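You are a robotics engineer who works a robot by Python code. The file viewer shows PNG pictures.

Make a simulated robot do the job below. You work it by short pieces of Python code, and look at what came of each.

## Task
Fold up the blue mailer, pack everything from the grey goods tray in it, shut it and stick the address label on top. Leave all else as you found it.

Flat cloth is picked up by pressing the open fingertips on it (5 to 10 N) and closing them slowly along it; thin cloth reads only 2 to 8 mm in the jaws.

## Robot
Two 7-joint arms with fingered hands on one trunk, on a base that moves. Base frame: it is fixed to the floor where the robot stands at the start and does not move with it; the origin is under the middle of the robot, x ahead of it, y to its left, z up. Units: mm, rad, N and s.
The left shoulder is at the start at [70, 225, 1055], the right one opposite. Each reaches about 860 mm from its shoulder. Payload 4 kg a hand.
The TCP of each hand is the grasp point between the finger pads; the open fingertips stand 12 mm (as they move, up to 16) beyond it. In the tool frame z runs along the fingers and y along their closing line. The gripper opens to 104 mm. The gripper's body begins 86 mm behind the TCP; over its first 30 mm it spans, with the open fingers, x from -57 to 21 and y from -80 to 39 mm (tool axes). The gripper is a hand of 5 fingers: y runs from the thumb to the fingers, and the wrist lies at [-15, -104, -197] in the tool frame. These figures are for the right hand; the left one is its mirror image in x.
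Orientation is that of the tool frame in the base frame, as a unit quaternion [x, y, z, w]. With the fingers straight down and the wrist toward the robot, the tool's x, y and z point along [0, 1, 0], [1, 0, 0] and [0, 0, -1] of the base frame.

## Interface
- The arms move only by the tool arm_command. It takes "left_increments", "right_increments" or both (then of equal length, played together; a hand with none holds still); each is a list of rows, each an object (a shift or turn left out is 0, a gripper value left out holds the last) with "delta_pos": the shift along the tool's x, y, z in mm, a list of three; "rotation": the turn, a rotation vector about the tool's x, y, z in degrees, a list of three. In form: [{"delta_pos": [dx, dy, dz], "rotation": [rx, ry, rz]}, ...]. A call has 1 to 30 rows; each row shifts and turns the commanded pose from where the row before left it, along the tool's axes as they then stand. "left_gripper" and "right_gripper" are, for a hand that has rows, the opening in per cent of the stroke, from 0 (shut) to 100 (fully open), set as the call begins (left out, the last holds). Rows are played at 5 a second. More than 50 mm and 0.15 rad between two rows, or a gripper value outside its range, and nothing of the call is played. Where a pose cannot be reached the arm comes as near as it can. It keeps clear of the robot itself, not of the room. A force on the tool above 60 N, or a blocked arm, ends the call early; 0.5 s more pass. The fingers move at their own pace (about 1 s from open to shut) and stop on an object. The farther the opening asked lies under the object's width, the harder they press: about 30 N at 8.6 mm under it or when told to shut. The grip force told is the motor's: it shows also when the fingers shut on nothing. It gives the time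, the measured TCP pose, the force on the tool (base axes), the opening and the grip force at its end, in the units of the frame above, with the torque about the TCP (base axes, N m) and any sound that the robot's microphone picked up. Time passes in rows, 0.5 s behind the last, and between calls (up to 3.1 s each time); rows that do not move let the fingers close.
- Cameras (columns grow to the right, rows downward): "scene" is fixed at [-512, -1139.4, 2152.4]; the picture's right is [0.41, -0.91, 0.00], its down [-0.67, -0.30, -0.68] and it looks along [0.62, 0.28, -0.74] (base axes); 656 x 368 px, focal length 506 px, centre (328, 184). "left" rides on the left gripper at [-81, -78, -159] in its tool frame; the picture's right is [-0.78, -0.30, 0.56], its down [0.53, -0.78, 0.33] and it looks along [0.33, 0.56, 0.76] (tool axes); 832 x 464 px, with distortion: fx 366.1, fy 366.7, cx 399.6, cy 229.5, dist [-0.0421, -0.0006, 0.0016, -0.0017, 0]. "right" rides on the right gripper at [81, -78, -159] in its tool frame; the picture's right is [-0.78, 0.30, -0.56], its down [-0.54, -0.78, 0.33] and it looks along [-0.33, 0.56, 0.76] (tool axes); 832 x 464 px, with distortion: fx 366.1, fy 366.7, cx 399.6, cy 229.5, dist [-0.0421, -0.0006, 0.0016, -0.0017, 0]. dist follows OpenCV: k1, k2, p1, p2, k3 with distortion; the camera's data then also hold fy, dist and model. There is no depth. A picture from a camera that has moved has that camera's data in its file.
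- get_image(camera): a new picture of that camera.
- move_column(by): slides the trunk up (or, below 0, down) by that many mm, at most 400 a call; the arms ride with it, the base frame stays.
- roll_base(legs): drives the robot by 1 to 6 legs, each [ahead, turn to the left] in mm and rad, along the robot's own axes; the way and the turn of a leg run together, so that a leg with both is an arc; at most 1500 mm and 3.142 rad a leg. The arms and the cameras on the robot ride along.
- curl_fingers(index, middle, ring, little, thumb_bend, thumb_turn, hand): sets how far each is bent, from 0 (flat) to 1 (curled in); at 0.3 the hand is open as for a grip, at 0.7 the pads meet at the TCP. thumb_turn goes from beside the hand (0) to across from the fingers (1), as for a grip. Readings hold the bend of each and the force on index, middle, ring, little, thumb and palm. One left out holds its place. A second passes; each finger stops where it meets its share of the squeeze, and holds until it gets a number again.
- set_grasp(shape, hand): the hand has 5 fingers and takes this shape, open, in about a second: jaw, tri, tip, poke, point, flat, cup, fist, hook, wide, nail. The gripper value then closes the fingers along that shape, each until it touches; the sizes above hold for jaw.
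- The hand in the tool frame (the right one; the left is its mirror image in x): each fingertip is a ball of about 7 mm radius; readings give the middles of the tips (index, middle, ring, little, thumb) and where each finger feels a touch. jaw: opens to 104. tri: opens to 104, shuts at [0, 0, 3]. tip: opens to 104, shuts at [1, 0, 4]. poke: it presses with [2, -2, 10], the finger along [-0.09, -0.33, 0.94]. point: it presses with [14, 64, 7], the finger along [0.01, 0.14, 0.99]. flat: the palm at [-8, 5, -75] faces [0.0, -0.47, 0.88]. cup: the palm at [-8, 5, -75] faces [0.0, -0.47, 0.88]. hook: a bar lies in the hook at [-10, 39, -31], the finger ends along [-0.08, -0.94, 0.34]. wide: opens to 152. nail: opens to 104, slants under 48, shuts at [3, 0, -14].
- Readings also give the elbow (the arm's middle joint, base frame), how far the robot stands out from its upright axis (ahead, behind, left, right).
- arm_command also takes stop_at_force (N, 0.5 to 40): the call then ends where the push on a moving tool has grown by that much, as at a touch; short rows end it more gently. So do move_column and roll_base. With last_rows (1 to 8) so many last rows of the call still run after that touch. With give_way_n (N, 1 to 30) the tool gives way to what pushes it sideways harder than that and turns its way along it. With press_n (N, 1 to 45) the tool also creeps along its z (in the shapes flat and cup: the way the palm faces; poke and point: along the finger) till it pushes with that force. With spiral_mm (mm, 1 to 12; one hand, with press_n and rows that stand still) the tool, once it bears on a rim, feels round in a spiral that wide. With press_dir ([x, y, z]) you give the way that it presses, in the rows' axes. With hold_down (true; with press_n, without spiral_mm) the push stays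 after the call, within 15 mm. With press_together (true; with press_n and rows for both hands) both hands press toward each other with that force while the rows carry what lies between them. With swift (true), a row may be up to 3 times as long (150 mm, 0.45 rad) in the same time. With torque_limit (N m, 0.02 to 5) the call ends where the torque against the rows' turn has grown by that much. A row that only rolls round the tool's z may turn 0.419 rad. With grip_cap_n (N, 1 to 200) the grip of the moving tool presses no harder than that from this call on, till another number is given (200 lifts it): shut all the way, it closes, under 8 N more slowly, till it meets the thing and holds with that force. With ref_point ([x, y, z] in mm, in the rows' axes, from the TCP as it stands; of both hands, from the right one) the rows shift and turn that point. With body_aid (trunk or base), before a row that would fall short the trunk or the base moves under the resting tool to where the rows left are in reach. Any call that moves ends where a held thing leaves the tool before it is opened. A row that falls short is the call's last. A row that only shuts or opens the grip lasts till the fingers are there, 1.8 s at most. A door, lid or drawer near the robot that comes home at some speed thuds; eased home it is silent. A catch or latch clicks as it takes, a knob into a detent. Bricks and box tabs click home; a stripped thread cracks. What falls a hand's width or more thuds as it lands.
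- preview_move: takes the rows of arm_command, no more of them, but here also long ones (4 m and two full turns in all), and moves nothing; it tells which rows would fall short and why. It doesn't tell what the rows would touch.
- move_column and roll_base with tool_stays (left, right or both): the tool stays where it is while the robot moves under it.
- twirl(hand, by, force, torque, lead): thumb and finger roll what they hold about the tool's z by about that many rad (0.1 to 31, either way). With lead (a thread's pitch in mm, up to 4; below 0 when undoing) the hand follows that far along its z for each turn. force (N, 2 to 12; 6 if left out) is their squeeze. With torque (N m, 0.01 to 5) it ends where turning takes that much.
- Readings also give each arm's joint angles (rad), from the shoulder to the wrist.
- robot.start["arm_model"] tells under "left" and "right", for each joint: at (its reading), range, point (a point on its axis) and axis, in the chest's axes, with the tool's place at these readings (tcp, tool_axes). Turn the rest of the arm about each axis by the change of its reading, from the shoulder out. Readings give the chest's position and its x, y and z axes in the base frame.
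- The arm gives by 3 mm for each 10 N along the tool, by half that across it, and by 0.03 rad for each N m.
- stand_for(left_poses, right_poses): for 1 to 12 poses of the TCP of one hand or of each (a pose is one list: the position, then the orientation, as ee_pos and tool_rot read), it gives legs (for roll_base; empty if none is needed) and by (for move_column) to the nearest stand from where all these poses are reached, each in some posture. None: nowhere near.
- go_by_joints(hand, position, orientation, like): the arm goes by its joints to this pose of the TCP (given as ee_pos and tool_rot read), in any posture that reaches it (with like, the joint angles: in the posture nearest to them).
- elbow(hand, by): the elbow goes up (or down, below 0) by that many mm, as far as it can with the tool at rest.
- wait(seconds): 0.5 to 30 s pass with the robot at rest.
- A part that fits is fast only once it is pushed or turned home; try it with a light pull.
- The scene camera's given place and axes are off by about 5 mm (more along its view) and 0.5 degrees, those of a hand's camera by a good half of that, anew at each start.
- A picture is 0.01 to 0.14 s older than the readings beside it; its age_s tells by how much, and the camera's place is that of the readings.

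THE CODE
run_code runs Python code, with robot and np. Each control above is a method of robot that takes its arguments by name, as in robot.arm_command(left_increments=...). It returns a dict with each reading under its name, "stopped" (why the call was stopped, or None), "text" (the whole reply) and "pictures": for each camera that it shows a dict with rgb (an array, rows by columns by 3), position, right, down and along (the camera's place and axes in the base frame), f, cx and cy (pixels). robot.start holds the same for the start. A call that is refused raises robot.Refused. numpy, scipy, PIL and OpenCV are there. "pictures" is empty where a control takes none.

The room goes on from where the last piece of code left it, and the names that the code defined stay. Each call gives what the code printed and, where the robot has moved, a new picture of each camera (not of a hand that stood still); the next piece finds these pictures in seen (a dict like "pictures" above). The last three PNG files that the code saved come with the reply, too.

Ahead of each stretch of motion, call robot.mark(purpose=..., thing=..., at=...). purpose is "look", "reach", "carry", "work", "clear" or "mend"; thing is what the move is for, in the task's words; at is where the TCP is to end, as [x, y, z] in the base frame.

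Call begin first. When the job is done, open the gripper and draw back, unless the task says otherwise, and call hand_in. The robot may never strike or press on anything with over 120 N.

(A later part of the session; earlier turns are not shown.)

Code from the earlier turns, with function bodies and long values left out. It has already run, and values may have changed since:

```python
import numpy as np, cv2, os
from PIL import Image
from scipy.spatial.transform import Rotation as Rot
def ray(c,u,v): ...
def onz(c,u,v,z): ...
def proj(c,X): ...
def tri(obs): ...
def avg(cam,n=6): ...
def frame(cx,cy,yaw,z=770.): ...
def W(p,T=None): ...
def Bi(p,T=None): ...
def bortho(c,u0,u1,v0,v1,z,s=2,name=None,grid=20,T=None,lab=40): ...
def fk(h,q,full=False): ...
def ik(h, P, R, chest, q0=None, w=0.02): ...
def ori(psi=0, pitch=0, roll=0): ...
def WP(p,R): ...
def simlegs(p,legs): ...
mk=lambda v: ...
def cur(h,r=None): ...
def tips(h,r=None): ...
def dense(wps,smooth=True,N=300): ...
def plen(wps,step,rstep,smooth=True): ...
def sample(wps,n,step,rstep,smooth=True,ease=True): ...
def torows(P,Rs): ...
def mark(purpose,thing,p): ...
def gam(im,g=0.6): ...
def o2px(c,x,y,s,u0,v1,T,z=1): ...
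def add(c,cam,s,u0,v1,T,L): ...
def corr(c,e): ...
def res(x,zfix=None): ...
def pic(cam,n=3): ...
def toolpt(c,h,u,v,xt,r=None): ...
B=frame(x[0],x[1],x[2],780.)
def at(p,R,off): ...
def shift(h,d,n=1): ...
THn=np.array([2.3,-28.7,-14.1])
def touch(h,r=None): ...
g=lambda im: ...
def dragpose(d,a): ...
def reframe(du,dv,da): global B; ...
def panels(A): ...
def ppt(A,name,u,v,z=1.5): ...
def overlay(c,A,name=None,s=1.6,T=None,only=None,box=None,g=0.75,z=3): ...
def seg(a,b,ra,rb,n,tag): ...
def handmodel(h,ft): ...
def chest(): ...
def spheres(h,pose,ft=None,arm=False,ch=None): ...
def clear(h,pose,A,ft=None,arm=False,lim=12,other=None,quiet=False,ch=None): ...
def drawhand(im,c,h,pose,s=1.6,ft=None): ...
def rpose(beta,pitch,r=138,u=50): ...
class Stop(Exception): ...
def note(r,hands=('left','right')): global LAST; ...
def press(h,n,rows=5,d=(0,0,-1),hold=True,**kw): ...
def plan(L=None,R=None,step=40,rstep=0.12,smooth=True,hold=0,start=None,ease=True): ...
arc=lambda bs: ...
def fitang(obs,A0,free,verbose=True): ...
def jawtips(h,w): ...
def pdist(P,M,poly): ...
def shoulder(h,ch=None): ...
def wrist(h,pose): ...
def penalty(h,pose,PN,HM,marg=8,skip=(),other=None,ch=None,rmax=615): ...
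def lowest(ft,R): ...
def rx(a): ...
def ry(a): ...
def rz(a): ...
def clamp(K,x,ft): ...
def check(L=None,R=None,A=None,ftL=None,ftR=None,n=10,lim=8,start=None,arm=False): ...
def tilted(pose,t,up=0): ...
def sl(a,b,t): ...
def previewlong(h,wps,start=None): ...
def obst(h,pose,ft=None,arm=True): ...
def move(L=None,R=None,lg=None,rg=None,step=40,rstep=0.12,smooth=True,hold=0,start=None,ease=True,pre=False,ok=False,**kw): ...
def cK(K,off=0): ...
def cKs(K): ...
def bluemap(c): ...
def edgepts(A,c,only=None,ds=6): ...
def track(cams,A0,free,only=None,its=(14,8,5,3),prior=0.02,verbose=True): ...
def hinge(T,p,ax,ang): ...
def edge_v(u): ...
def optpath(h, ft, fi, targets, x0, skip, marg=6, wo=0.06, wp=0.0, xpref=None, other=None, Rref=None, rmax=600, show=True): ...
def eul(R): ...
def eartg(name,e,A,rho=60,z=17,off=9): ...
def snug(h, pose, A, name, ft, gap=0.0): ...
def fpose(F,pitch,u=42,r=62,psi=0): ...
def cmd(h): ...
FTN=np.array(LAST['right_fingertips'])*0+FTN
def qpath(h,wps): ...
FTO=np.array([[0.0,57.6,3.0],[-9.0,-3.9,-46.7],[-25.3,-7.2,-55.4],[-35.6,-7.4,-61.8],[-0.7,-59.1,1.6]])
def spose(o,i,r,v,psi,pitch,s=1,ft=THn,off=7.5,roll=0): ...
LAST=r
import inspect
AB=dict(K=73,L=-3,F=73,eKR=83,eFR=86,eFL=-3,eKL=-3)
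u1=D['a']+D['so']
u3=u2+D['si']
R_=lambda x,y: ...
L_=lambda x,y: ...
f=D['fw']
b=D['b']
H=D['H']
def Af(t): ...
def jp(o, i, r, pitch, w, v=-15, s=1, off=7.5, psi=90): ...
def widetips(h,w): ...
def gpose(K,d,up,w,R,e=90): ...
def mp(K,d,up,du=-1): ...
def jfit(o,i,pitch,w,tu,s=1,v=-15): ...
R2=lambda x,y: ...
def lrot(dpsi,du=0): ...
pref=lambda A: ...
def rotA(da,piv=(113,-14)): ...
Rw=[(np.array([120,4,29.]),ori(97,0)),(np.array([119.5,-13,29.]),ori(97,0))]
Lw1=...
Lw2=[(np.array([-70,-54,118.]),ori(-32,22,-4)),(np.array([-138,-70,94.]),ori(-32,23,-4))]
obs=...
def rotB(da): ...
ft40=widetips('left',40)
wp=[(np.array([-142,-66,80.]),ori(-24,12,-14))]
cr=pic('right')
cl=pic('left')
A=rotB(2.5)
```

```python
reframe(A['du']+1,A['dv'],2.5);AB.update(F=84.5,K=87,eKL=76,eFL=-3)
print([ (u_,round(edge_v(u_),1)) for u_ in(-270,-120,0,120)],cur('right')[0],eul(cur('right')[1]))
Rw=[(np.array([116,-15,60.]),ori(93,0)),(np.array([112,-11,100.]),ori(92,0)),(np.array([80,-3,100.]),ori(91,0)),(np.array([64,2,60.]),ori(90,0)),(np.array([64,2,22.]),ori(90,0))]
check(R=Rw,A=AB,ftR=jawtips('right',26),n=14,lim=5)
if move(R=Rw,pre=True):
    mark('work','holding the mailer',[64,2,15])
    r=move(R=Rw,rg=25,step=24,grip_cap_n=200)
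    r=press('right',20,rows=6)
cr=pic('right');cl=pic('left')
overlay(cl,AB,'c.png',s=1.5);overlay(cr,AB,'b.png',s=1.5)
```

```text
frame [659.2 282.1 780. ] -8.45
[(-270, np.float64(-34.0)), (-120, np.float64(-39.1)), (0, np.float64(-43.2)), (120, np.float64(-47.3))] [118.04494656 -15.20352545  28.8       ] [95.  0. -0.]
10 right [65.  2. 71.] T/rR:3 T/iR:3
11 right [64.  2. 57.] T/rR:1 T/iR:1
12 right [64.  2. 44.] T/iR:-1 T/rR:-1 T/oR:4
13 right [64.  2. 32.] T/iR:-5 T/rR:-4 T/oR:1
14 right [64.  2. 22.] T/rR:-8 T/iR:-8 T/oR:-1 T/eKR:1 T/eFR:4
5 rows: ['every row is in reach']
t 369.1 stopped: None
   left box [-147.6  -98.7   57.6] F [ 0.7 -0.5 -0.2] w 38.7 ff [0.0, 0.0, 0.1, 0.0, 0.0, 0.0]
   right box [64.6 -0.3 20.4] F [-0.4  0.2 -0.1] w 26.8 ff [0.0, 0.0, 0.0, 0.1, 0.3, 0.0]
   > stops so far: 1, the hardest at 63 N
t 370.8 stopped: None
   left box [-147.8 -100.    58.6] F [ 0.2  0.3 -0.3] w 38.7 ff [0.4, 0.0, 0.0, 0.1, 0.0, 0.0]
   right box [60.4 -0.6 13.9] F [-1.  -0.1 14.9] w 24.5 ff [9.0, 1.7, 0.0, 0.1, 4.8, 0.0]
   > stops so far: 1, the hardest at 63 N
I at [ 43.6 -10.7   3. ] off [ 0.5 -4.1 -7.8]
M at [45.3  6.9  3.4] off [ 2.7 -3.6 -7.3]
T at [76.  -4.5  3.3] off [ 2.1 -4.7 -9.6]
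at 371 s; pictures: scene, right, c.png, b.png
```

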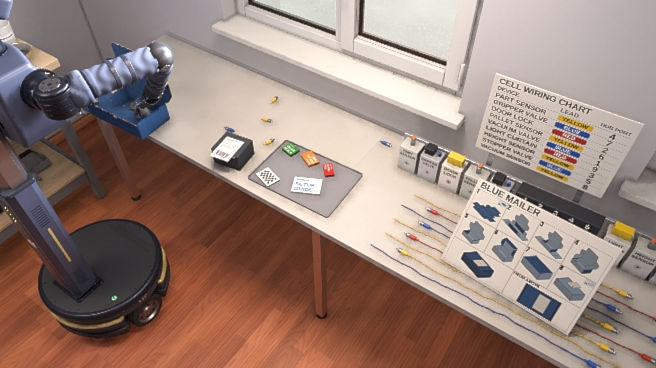

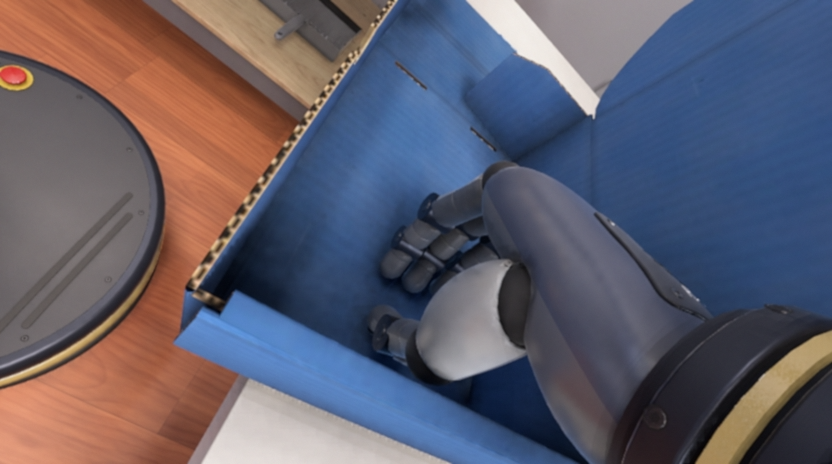

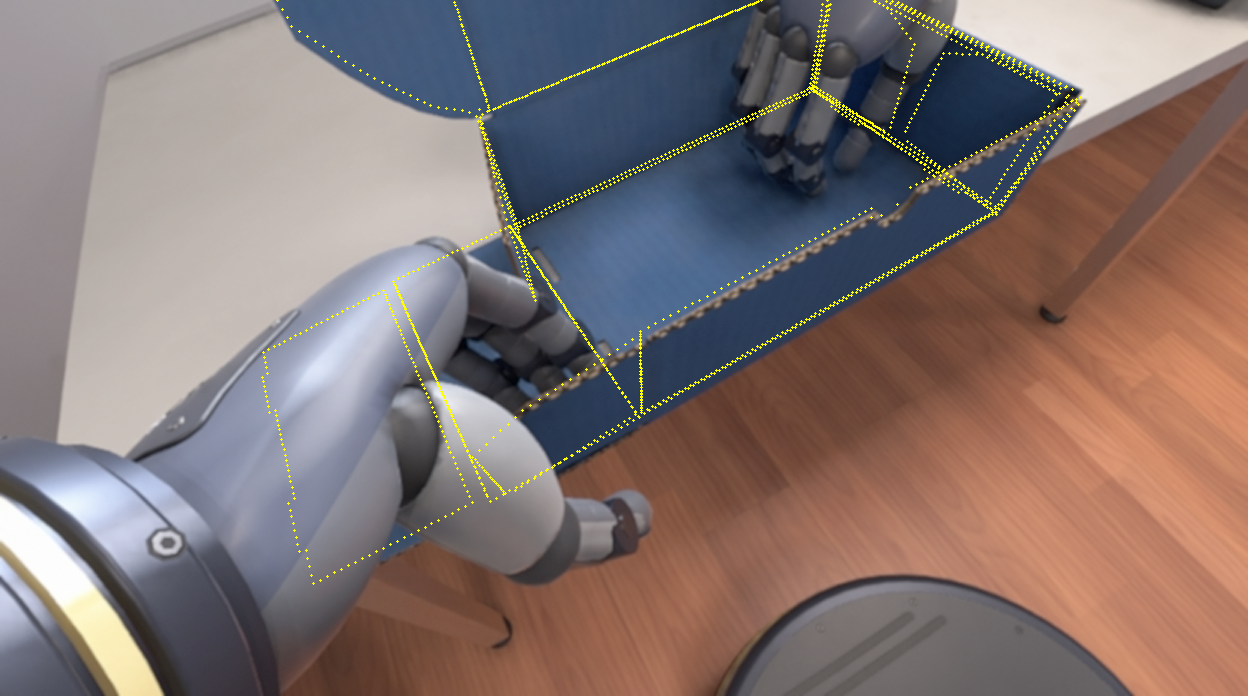

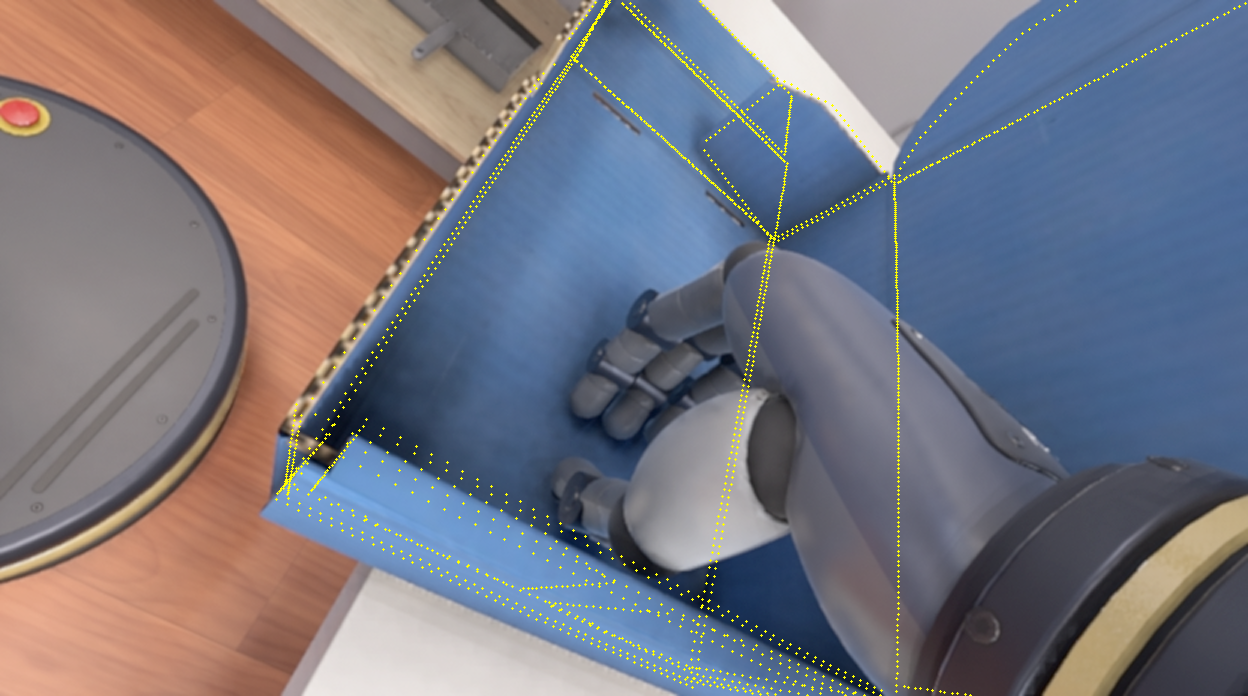

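```python
reframe(1.5,-2,0);AB.update(F=84,K=86.5)
def earang(name,pose,ft,A,lo=-10,hi=175):
    # the least fold of that ear which clears the hand
    P,r,tg=spheres('left',pose,ft);best=None
    for e in np.arange(hi,lo,-1.):
        M,poly=panels({**A,name:e})[name];d=pdist(P,M,poly)-r
        if d.min()<0: j=d.argmin();return e+1,tg[j],round(abs(((P[j]-M[:3,3])@M[:3,:3])[0])-f)
    return None
Rs_=ori(-3,0,-34)
path=[(-163,-76,ori(-8,0,-30)),(-166,-50,ori(-6,0,-32)),(-160,-20,Rs_),(-142,-3,Rs_),(-118,0,ori(0,0,-34)),(-96,0,ori(0,0,-34)),(-76,0,ori(0,0,-34))]
wp=[(np.array([u_,v_,57.]),R_) for u_,v_,R_ in path]
oth=spheres('right',cur('right'),None)
for ps in wp:
    eF,eK=earang('eFL',ps,ft40,AB),earang('eKL',ps,ft40,AB);print(eF,eK,end=' ')
    clear('left',ps,{**AB,'eFL':eF[0] if eF else -3,'eKL':max(76,eK[0]) if eK else 76},ft40,lim=10,other=oth)
move(L=wp,pre=True)
```

```text
frame [657.  280.9 780. ] -8.45
(np.float64(56.0), 'I', 60) None left [-163.  -76.   57.] I/eFL:0 Itip/eFL:3 M/eFL:9
(np.float64(63.0), 'Itip', 70) None left [-166.  -50.   57.] Itip/eFL:0 I/eFL:1
(np.float64(48.0), 'Ttip', 54) (np.float64(65.0), 'I', 78) left [-160.  -20.   57.] Ttip/eFL:1 T/eFL:7 Itip/eKL:9
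(np.float64(73.0), 'Ttip', 56) (np.float64(82.0), 'Itip', 58) left [-142.   -3.   57.] Ttip/eFL:0 Itip/eKL:0 I/eKL:5 T/eFL:5
(np.float64(100.0), 'Ttip', 53) (np.float64(106.0), 'Itip', 52) left [-118.    0.   57.] Ttip/eFL:0 Itip/eKL:1 T/eFL:2 I/eKL:3
(np.float64(122.0), 'T', 43) (np.float64(126.0), 'Itip', 59) left [-96.   0.  57.] Itip/eKL:0 T/eFL:0 I/eKL:0 Ttip/eFL:1 M/eKL:9
(np.float64(140.0), 'T', 53) (np.float64(142.0), 'I', 58) left [-76.   0.  57.] T/eFL:0 I/eKL:0 Itip/eKL:4 Ttip/eFL:5 M/eKL:6
5 rows: ['every row is in reach']
at 371 s; pictures: scene
```

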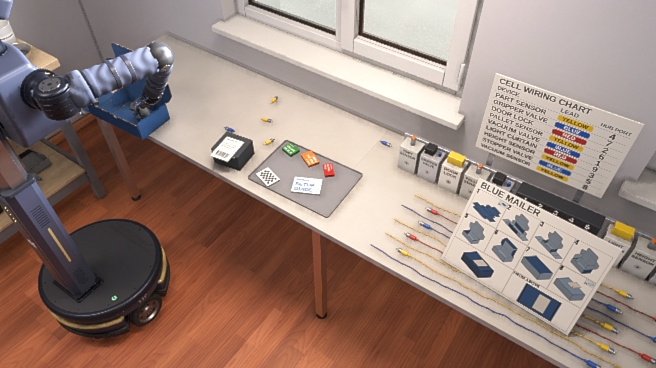

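```python
wp[-1]=(np.array([-72,0,57.]),wp[-1][1])
mark('work','left ears of the mailer',wp[-1][0])
r=move(L=wp,step=16,stop_at_force=None) if False else move(L=wp,step=15);touch('left')
r=note(robot.wait(seconds=8));touch('left')
cr=pic('right');cl=pic('left')
A=track([cl,cr],{**AB,'eFL':143,'eKL':145},['eFL','eKL'],only=['eFL','eKL'])
overlay(cl,A,'c.png',s=1.5);overlay(cr,A,'b.png',s=1.5)
```

```text
t 374.4 stopped: None
   left box [-72.1   0.7  55.4] F [-0.6  0.1 -0.1] w 38.9 ff [0.4, 0.2, 0.0, 0.0, 0.6, 0.0]
   right box [59.2  2.9 15.4] F [-1.6  0.7 18.5] w 25.6 ff [13.5, 1.1, 0.0, 0.0, 3.8, 0.0]
   > stops so far: 1, the hardest at 63 N
I at [-68.5  42.6  66.6] off [-3.9 14.6 11.6]
M at [-95.9  59.6  74.9] off [-16.3  31.5  29.3]
T at [-67.1 -35.6  54.1] off [ 3.2 -7.2  0.7]
t 382.4 stopped: None
   left box [-72.8   2.   55.3] F [-0.   0.2 -0.6] w 38.9 ff [0.2, 0.7, 0.0, 0.0, 1.4, 0.1]
   right box [59.3  2.6 15.4] F [ 0.6 -0.7 19.1] w 27.5 ff [11.9, 0.0, 0.1, 0.0, 7.1, 0.0]
   > stops so far: 1, the hardest at 63 N
M at [-96.5  59.5  74.3] off [-17.1  31.3  28.3]
T at [-68.4 -30.3  52.2] off [ 2.5 -8.  -2.6]
{'eFL': 136.2, 'eKL': 144.5} n [30, 45] med 0.97
at 382 s; pictures: scene, left, c.png, b.png
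```

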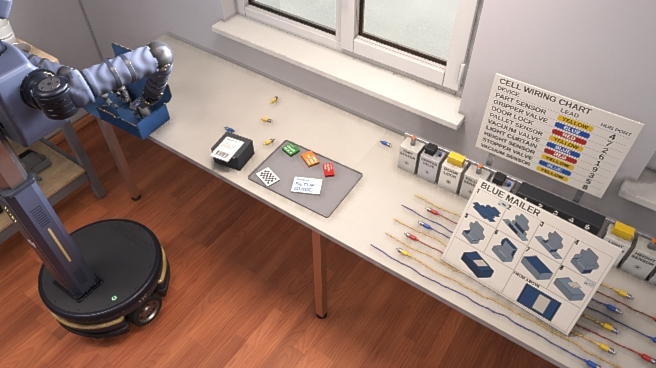

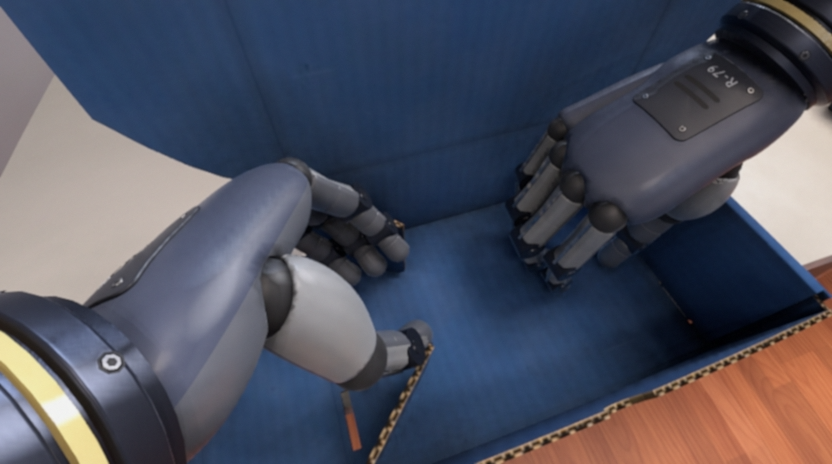

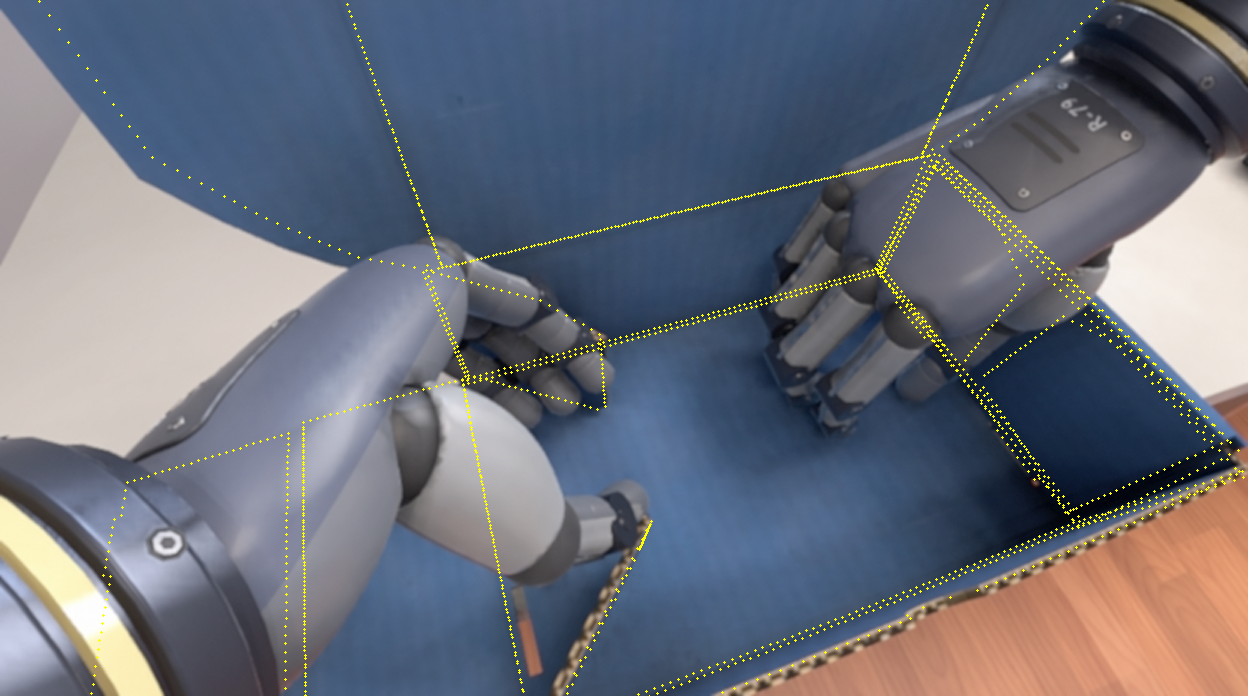

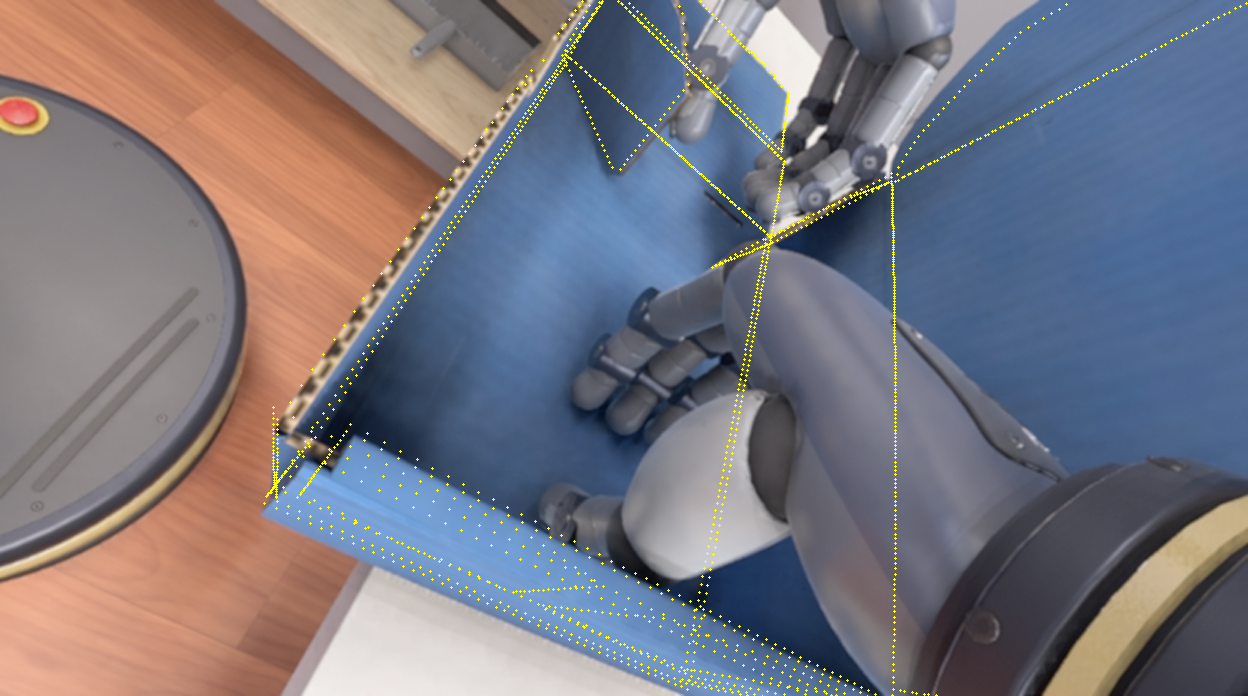

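```python
THl=np.array(THn)*[-1,1,1];FTNl=np.array(FTN)*[-1,1,1];FTOl=np.array(FTO)*[-1,1,1]
out=[(np.array([-76,-10,57.]),ori(0,0,-34)),(np.array([-100,-4,57.]),ori(0,0,-34)),(np.array([-150,-4,60.]),ori(-6,2,-32)),(np.array([-215,-35,68.]),ori(-35,16,-16)),(np.array([-262,-58,62.]),ori(-60,30,-3))]
ph=at([-300,-74,-14],ori(-68,36),THl);print(ph[0])
clear('left',out[-1],{**AB,'eFL':85,'eKL':85},FTOl,lim=15)
clear('left',ph,{**AB,'eFL':85,'eKL':85},FTNl,lim=15)
SPL=[(0,0,60,-58,68,36),(15,4,60,-56,70,32),(35,8,60,-45,75,24),(60,10,60,-30,82,16),(80,12,60,-18,88,10),(87,25,60,-15,90,6),(87,50,58,-15,90,2),(87,66,56,-15,90,0)]
s0l=spose(0,0,60,-60,68,36,s=-1,off=13);WL=[s0l]+[spose(*a,s=-1) for a in SPL]
q=LAST['left_joint angles']
for ps in out+[ph]+WL:
    q,e1,e2,pts=ik('left',*WP(*ps),chest(),q,w=0.004);print(q.round(2),round(e1),'elbow',pts[3].round(),'wrist',pts[5].round())
move(L=out+[ph]+WL,pre=True)
```

```text
[-271.64922161  -60.0649121    -8.53770288]
left [-262.  -58.   62.] 
left [-272.  -60.   -9.] Itip/iL:9
[ 0.48  1.   -1.21  2.15  0.17 -0.7   1.69] 0 elbow [ 479.  781. 1064.] wrist [573. 494. 992.]
[ 0.27  1.   -0.94  2.13  0.32 -0.66  1.45] 0 elbow [ 445.  789. 1052.] wrist [583. 517. 992.]
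[ 0.13  1.11 -0.76  2.1   0.59 -0.52  1.12] 0 elbow [ 422.  814. 1077.] wrist [596. 569. 996.]
[ 0.2   1.41 -0.96  2.08  1.11 -0.07  0.22] 0 elbow [ 418.  849. 1169.] wrist [582. 648. 999.]
[ 0.13  1.47 -1.    1.84  0.11  0.58  0.78] 0 elbow [ 411.  854. 1184.] wrist [588. 732. 960.]
[ 0.12  1.21 -0.98  1.46 -0.07  0.89  0.72] 0 elbow [ 416.  830. 1105.] wrist [605. 757. 870.]
[ 0.14  1.16 -0.96  1.52 -0.14  0.79  0.79] 0 elbow [ 420.  822. 1091.] wrist [614. 719. 871.]
[ 0.14  1.17 -0.96  1.53 -0.14  0.79  0.8 ] 0 elbow [ 420.  823. 1094.] wrist [616. 718. 876.]
[ 0.18  1.28 -0.95  1.7  -0.24  0.69  0.96] 0 elbow [ 423.  837. 1128.] wrist [624. 708. 930.]
[ 0.39  1.33 -1.    1.88 -0.65  0.62  1.44] 0 elbow [ 438.  840. 1151.] wrist [ 648.  667. 1001.]
[ 0.8   1.25 -1.24  1.99 -1.08  0.68  1.97] 0 elbow [ 481.  822. 1154.] wrist [ 673.  596. 1063.]
[ 1.01  1.09 -1.36  2.   -1.31  0.79  2.25] 0 elbow [ 531.  788. 1146.] wrist [ 689.  526. 1092.]
[ 1.02  0.96 -1.34  1.99 -1.48  0.87  2.42] 0 elbow [ 557.  760. 1131.] wrist [ 689.  481. 1098.]
[ 0.87  0.83 -1.17  1.97 -1.68  1.02  2.55] 0 elbow [ 560.  730. 1088.] wrist [ 684.  445. 1091.]
[ 0.77  0.75 -1.08  1.95 -1.79  1.12  2.57] 0 elbow [ 555.  712. 1059.] wrist [ 681.  428. 1081.]
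22 rows: ['every row is in reach']
at 382 s; pictures: scene
```

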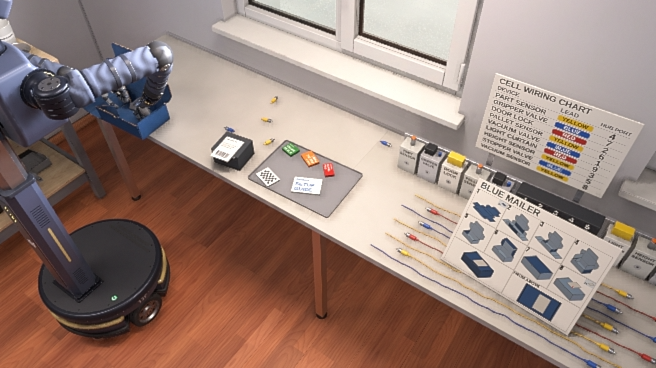

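```python
c0=robot.start['pictures']['scene'];cs=pic('scene',4)
ims=[]
for c in (c0,cs):
    im=cv2.resize(gam(c['rgb'],0.7)[0:170,0:170],None,fx=4.5,fy=4.5,interpolation=cv2.INTER_CUBIC)
    for P in ([415,900,800],[415,900,1040],[415,850,1100],[605,810,870],[605,810,780]):
        u_,v_=(proj(c,np.array([P],float))[0]+.5)*4.5;cv2.circle(im,(int(u_),int(v_)),5,(255,0,0),-1)
    ims.append(im)
Image.fromarray(np.hstack(ims)).save('a.png')
print({k:v['rgb'].shape for k,v in robot.start['pictures'].items()})
Image.fromarray(robot.start['pictures']['left']['rgb']).save('b.png')
```

```text
{'scene': (368, 656, 3), 'right': (464, 832, 3), 'left': (464, 832, 3)}
at 382 s; pictures: a.png, b.png
```

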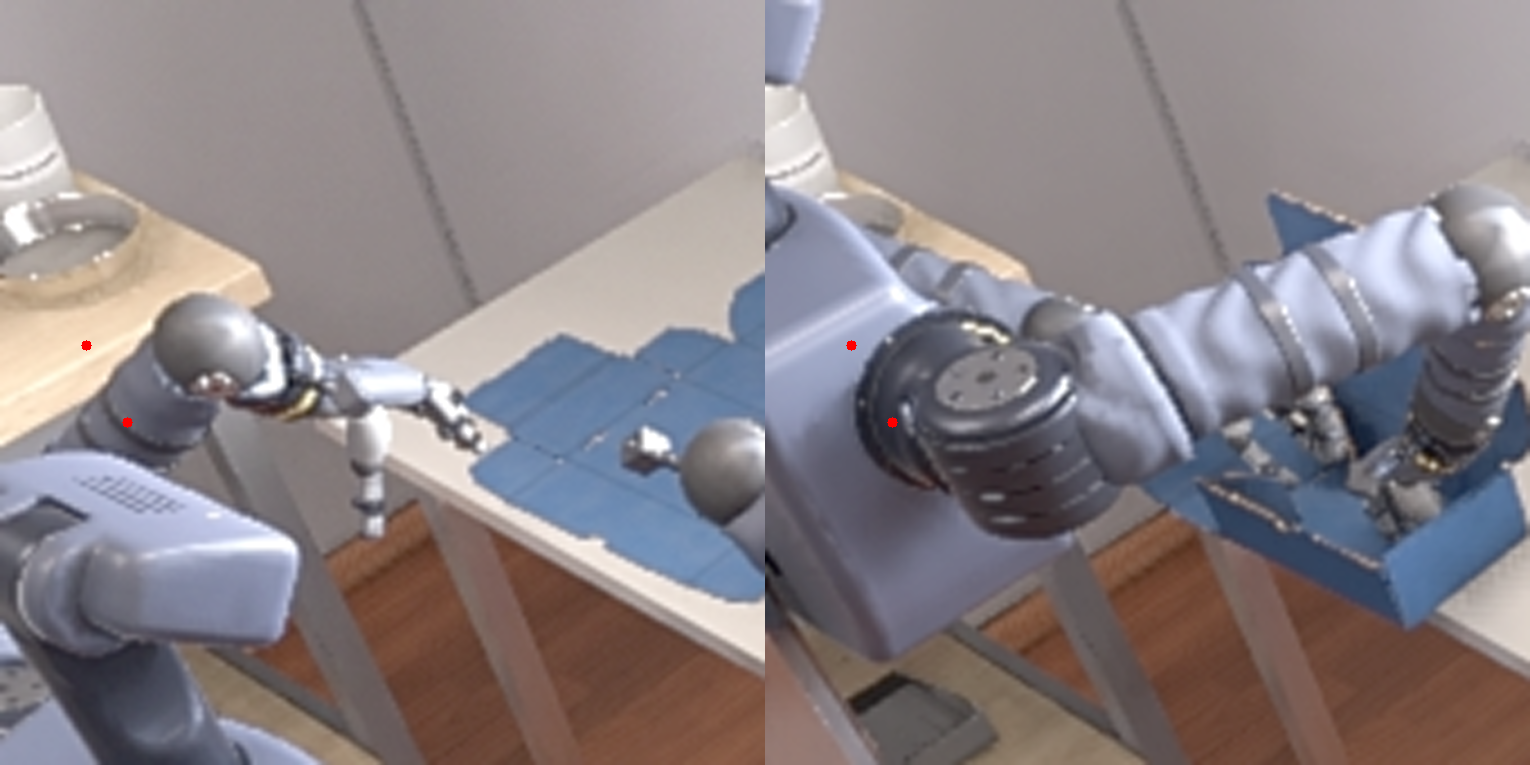

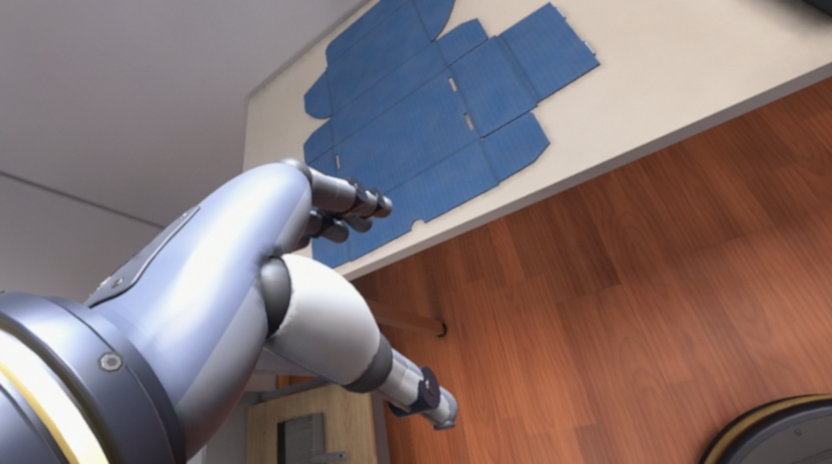

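```python
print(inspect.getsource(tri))
def fakecam(c_now,h,pose_w):
    Rn=Rot.from_quat(LAST[h+'_tool_rot']).as_matrix();pn=np.array(LAST[h+'_ee_pos']);P,R=pose_w;c=dict(c_now)
    c['position']=P+R@(Rn.T@(np.array(c_now['position'])-pn))
    for k in('right','down','along'): c[k]=R@(Rn.T@np.array(c_now[k]))
    return c
B0=frame(660.0,288.5,-12.05) if 'frame' in globals() else None
print(B0)
P=(B0@np.array([247.7,-13.2,162.9,1]))[:3];cf=fakecam(cr,'right',(P,B0[:3,:3]@ori(90,24)))
for name,ps,pr in[('corner top',(58.2+0,58.2),(400,68)),('corner bottom',(60,66),(388,82)),('pan',(14,53),(382,14))]:
    print(name,tri([(c0,(ps[0]-4,ps[1]-1.5)),(cf,pr)]))
```

```text
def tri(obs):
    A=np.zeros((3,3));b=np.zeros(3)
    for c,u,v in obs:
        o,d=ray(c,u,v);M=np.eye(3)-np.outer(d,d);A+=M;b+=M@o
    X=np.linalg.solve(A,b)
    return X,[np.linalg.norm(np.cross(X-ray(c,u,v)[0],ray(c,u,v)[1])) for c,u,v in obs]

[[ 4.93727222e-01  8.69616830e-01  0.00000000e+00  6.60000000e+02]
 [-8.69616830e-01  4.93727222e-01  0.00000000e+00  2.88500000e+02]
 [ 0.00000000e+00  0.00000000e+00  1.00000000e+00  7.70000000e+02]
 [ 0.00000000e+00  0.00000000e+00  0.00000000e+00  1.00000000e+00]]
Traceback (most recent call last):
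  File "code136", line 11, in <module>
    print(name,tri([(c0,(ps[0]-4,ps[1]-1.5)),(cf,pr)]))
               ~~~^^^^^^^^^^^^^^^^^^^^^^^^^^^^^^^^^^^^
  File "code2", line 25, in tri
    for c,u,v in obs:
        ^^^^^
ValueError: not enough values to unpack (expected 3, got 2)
at 382 s; pictures: none, as the robot has not moved
```

```python
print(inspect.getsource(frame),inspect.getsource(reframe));print(B)
B0=frame(660.0,288.5,np.radians(-12.05));B0[2,3]=780
P=(B0@np.array([247.7,-13.2,162.9,1]))[:3];cf=fakecam(cr,'right',(P,B0[:3,:3]@ori(90,24)))
for name,ps,pr in[('corner top',(58.2,58.2),(400,68)),('corner bottom',(60,66),(388,82)),('pan',(14,53),(382,14))]:
    print(name,tri([(c0,ps[0]-4,ps[1]-1.5),(cf,*pr)]))
print(onz(c0,0-4,98-1.5,880) if True else '')
```

```text
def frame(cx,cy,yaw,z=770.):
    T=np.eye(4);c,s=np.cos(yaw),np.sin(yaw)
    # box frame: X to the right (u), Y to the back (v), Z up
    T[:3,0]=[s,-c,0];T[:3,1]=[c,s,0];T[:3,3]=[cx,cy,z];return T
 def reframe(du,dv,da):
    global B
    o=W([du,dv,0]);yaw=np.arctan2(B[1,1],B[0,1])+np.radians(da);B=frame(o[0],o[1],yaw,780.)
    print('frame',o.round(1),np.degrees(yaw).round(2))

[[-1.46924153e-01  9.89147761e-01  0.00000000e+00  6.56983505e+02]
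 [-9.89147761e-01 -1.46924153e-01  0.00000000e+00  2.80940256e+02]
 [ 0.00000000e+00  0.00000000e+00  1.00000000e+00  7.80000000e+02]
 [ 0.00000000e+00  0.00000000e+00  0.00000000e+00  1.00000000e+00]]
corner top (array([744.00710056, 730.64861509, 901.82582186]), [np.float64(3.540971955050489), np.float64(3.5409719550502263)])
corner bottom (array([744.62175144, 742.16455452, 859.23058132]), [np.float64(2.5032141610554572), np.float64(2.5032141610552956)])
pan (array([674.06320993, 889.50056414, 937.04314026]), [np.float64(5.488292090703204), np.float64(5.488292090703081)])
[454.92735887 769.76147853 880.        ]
at 382 s; pictures: none, as the robot has not moved
```

```python
Image.fromarray(cv2.resize(gam(c0['rgb'],0.7)[30:130,0:100],None,fx=10,fy=10,interpolation=cv2.INTER_CUBIC)).save('a.png')
def plane(c,p,q):
    o,d1=ray(c,*p);_,d2=ray(c,*q);n=np.cross(d1,d2);n/=np.linalg.norm(n);return o,n
o2,n2=plane(cf,(400,68),(337,0))
for px in[(58.2,58.2),(30,76),(0,95)]:
    o,d=ray(c0,px[0]-4,px[1]-1.5);t=(o2-o)@n2/(d@n2);print((o+t*d).round())
for z in (880,900,920): print(z,onz(c0,58.2-4,58.2-1.5,z).round(),onz(c0,-4,95-1.5,z).round(),onz(cf,400,68,z).round(),onz(cf,337,0,z).round())
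print('leg foot',onz(cf,213,268,0).round(),onz(cf,228,272,0).round())
```

```text
[755. 742. 896.]
[575. 703. 929.]
[408. 666. 959.]
880 [771. 766. 880.] [470. 786. 880.] [774. 834. 880.] [ 593. 1021.  880.]
900 [751. 736. 900.] [454. 756. 900.] [741. 730. 900.] [581. 896. 900.]
920 [731. 706. 920.] [439. 725. 920.] [708. 626. 920.] [569. 770. 920.]
leg foot [670. 806.   0.] [720. 811.   0.]
at 382 s; pictures: a.png
```

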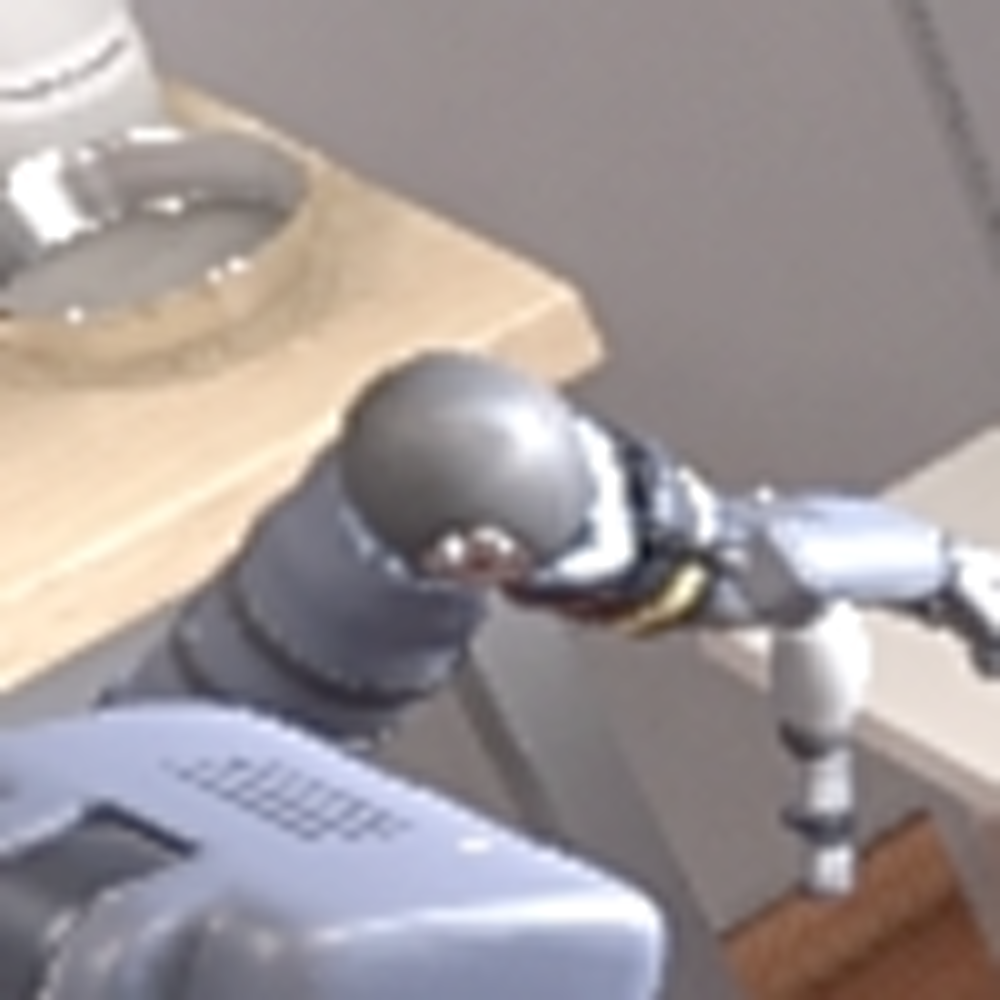

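```python
def benchd(pts):
    # least distance of wrist, forearm and upper arm to the bench top and the pan
    S=seg(pts[5],pts[3],45,55,12,'fa');out=[]
    for p,r_,_ in S:
        d=np.array([max(0,p[0]-752),max(0,733+0.04*(750-p[0])-p[1]),max(0,p[2]-902,700-p[2])]);dp=np.hypot(max(0,np.hypot(p[0]-650,p[1]-900)-135),max(0,p[2]-965))
        out.append(min(np.linalg.norm(d),dp)-r_)
    return round(min(out))
def armrun(h,wps,q=None,show=True,n=None):
    q=LAST[h+'_joint angles'] if q is None else q
    P,Rs=sample([cur(h)]+wps,n or 4*len(wps),40,0.12,ease=False);m=999
    for i in range(1,len(P)):
        q,e1,e2,pts=ik(h,*WP(P[i],Rs[i]),chest(),q,w=0.004);d=benchd(pts);m=min(m,d)
        if show and i%3==0: print(P[i].round(),q.round(2),round(e1),'elbow',pts[3].round(),'wrist',pts[5].round(),'bench',d)
    return m
AB.update(eFL=86,eKL=86)
def spl(o,i,r_,v_,psi,pitch,roll=0,off=7.5): return spose(o,i,r_,v_,psi,pitch,s=-1,off=off,roll=roll)
ph=spl(0,0,58,-92,8,36,off=14);s0l=spl(0,0,58,-58,8,36,off=13)
SPL=[(0,0,58,-57,8,36),(15,4,58,-56,25,32),(35,8,60,-48,55,24),(60,10,60,-32,78,16),(80,12,60,-18,88,10),(87,25,60,-15,90,6),(87,50,58,-15,90,2),(87,66,56,-15,90,0)]
WL=[s0l]+[spl(*a) for a in SPL]
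for a in SPL: clear('left',spl(*a),{**AB,'oL':a[0],'iL':a[1]},FTNl,lim=7,other=spheres('right',cur('right'),None))
out=[(np.array([-76,-10,57.]),ori(0,0,-34)),(np.array([-100,-4,57.]),ori(0,0,-34)),(np.array([-150,-4,60.]),ori(-3,2,-31)),(np.array([-205,-25,64.]),ori(-6,16,-16)),(np.array([-245,-55,56.]),ori(-8,30,-3))]
clear('left',out[-1],AB,FTOl,lim=15);clear('left',ph,AB,FTNl,lim=15)
print(armrun('left',out+[ph]+WL))
move(L=out+[ph]+WL,pre=True)
```

```text
left [-259.  -25.   -2.] Ttip/iL:0 T/iL:1 Ttip/table:7
left [-247.  -26.   37.] Ttip/iL:0 T/iL:2
left [-213.  -28.   83.] Ttip/iL:-0 T/iL:6
left [-159.  -23.  122.] Ttip/iL:0
left [-109.  -15.  136.] Ttip/iL:-0
left [-78. -13. 133.] Ttip/iL:-0
left [-55. -13. 118.] Ttip/iL:-0
left [-45. -13. 103.] Ttip/iL:0
left [-245.  -55.   56.] 
left [-259.  -60.   -9.] Itip/iL:9 Itip/table:12
[-112.   -4.   57.] [ 0.11  0.96 -0.74  2.13  0.43 -0.68  1.26] 0 elbow [ 419.  788. 1036.] wrist [584. 528. 993.] bench 73
[-157.   -4.   61.] [ 0.07  1.1  -0.7   2.14  0.43 -0.58  1.24] 0 elbow [ 413.  814. 1073.] wrist [584. 566. 999.] bench 88
[-182.  -12.   63.] [-0.04  1.16 -0.67  2.2   0.13 -0.59  1.41] 0 elbow [ 399.  827. 1090.] wrist [ 559.  576. 1000.] bench 98
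[-203.  -24.   64.] [-0.12  1.22 -0.69  2.26 -0.21 -0.65  1.62] 0 elbow [ 391.  836. 1107.] wrist [530. 582. 995.] bench 102
[-223.  -38.   63.] [-0.16  1.29 -0.8   2.27 -0.59 -0.72  1.87] 0 elbow [ 389.  844. 1128.] wrist [500. 593. 982.] bench 97
[-241.  -52.   58.] [-0.15  1.32 -0.95  2.26 -0.91 -0.85  2.02] 0 elbow [ 390.  847. 1136.] wrist [470. 603. 962.] bench 83
[-254.  -59.   25.] [-0.18  1.25 -1.01  2.11 -1.16 -0.9   2.14] 0 elbow [ 380.  840. 1112.] wrist [455. 613. 914.] bench 49
[-259.  -47.   -8.] [-0.19  1.13 -0.99  1.95 -1.31 -0.88  2.22] 0 elbow [ 371.  826. 1080.] wrist [460. 616. 870.] bench 21
[-258.  -26.   11.] [-0.18  1.18 -0.91  1.98 -1.26 -0.75  2.19] 0 elbow [ 377.  832. 1093.] wrist [489. 623. 892.] bench 29
[-251.  -26.   29.] [-0.15  1.27 -0.9   2.02 -1.31 -0.61  2.26] 0 elbow [ 388.  843. 1122.] wrist [504. 640. 917.] bench 38
[-244.  -26.   44.] [-0.1   1.35 -0.89  2.05 -1.4  -0.46  2.35] 0 elbow [ 397.  848. 1144.] wrist [523. 653. 939.] bench 45
[-236.  -27.   57.] [ 0.11  1.41 -1.06  2.05 -1.56 -0.34  2.53] 0 elbow [ 411.  851. 1166.] wrist [543. 660. 959.] bench 53
[-227.  -27.   68.] [ 0.75  1.45 -1.65  2.05 -1.87 -0.26  2.86] 0 elbow [ 433.  849. 1189.] wrist [566. 663. 978.] bench 61
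[-216.  -28.   80.] [ 1.65  1.37 -2.57  2.06 -1.96 -0.28  3.  ] 1 elbow [ 471.  837. 1223.] wrist [585. 657. 997.] bench 71
[-202.  -27.   94.] [ 1.73  1.35 -2.57  2.12 -1.99 -0.15  3.  ] 3 elbow [ 478.  835. 1231.] wrist [ 594.  637. 1021.] bench 94
[-184.  -26.  108.] [ 1.81  1.28 -2.57  2.16 -1.99 -0.03  3.  ] 4 elbow [ 495.  826. 1242.] wrist [ 606.  611. 1046.] bench 123
[-161.  -23.  121.] [ 0.8   1.29 -1.26  2.03 -1.11  0.6   2.03] 0 elbow [ 474.  827. 1160.] wrist [ 661.  600. 1062.] bench 111
[-127.  -17.  133.] [ 0.95  1.16 -1.33  2.01 -1.26  0.73  2.2 ] 0 elbow [ 512.  803. 1151.] wrist [ 681.  551. 1085.] bench 124
[-82. -13. 134.] [ 1.02  0.98 -1.35  1.99 -1.45  0.85  2.4 ] 0 elbow [ 554.  764. 1134.] wrist [ 689.  487. 1098.] bench 116
[-45. -13. 103.] [ 0.77  0.75 -1.07  1.95 -1.79  1.12  2.57] 0 elbow [ 555.  711. 1059.] wrist [ 681.  428. 1081.] bench 66
21
25 rows: ['every row is in reach']
at 382 s; pictures: scene
```

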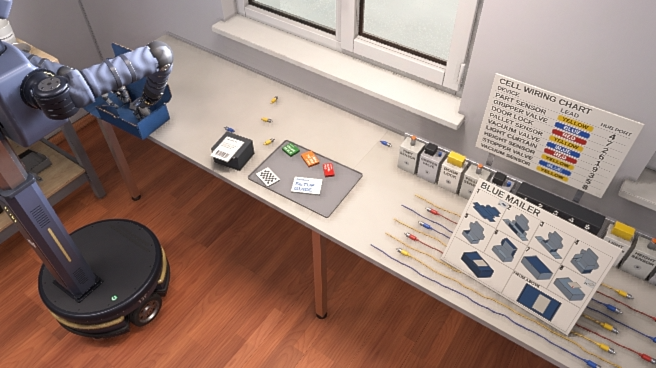

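```python
out=[(np.array([-76,-10,57.]),ori(0,0,-34)),(np.array([-100,-4,57.]),ori(0,0,-34)),(np.array([-150,-4,60.]),ori(-2,2,-31)),(np.array([-200,-25,66.]),ori(-2,16,-16)),(np.array([-228,-52,62.]),ori(0,28,-4))]
clear('left',out[-1],AB,FTOl,lim=15)
mark('work','front left ear of the mailer',out[0][0])
r=move(L=out[:1],step=5,hold=10)
mark('reach','left side wall of the mailer',out[-1][0])
r=move(L=out[1:],lg=26,step=32)
r=note(robot.set_grasp(shape='nail',hand='left'));print(LAST['left_elbow'],LAST['left_joint angles'])
cr=pic('right');cl=pic('left')
A=track([cl,cr],{**AB,'eFL':84,'eKL':88},['eFL','eKL'],only=['eFL','eKL'])
overlay(cl,A,'c.png',s=1.5);overlay(cr,A,'b.png',s=1.5)
```

```text
left [-228.  -52.   62.] 
t 385.2 stopped: None
   left box [-75.8 -11.6  56.4] F [-0.2 -0.2  0. ] w 39.8 ff [0.3, 0.0, 0.0, 0.0, 0.5, 0.0]
   right box [60.   1.2 15.8] F [-0.1 -1.  18. ] w 26.5 ff [13.8, 0.0, 0.0, 0.0, 4.0, 0.0]
   > stops so far: 1, the hardest at 63 N
t 388.0 stopped: None
   left box [-227.3  -51.5   61.7] F [ 0.1  0.  -0.3] w 40.9 ff [0.1, 0.0, 0.0, 0.0, 0.1, 0.1]
   right box [58.4  2.8 15. ] F [-3.5 -1.2 21. ] w 23.9 ff [8.9, 0.1, 0.1, 0.1, 12.2, 0.1]
   > stops so far: 1, the hardest at 63 N
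t 388.9 stopped: None
   left box [-227.5  -51.4   62.2] F [-0.3 -0.7  0.4] w 92.2 ff [0.1, 0.0, 0.1, 0.1, 0.0, 0.0]
   right box [58.7  2.6 14.7] F [-3.2 -1.2 19.4] w 25.8 ff [6.9, 0.0, 0.1, 0.0, 13.6, 0.0]
   > stops so far: 1, the hardest at 63 N
[435.7, 830.6, 1120.0] [0.346, 1.264, -1.492, 2.314, -0.792, -1.164, 1.991]
{'eFL': 86.4, 'eKL': 89.6} n [37, 9] med 1.0
at 389 s; pictures: scene, left, c.png, b.png
```

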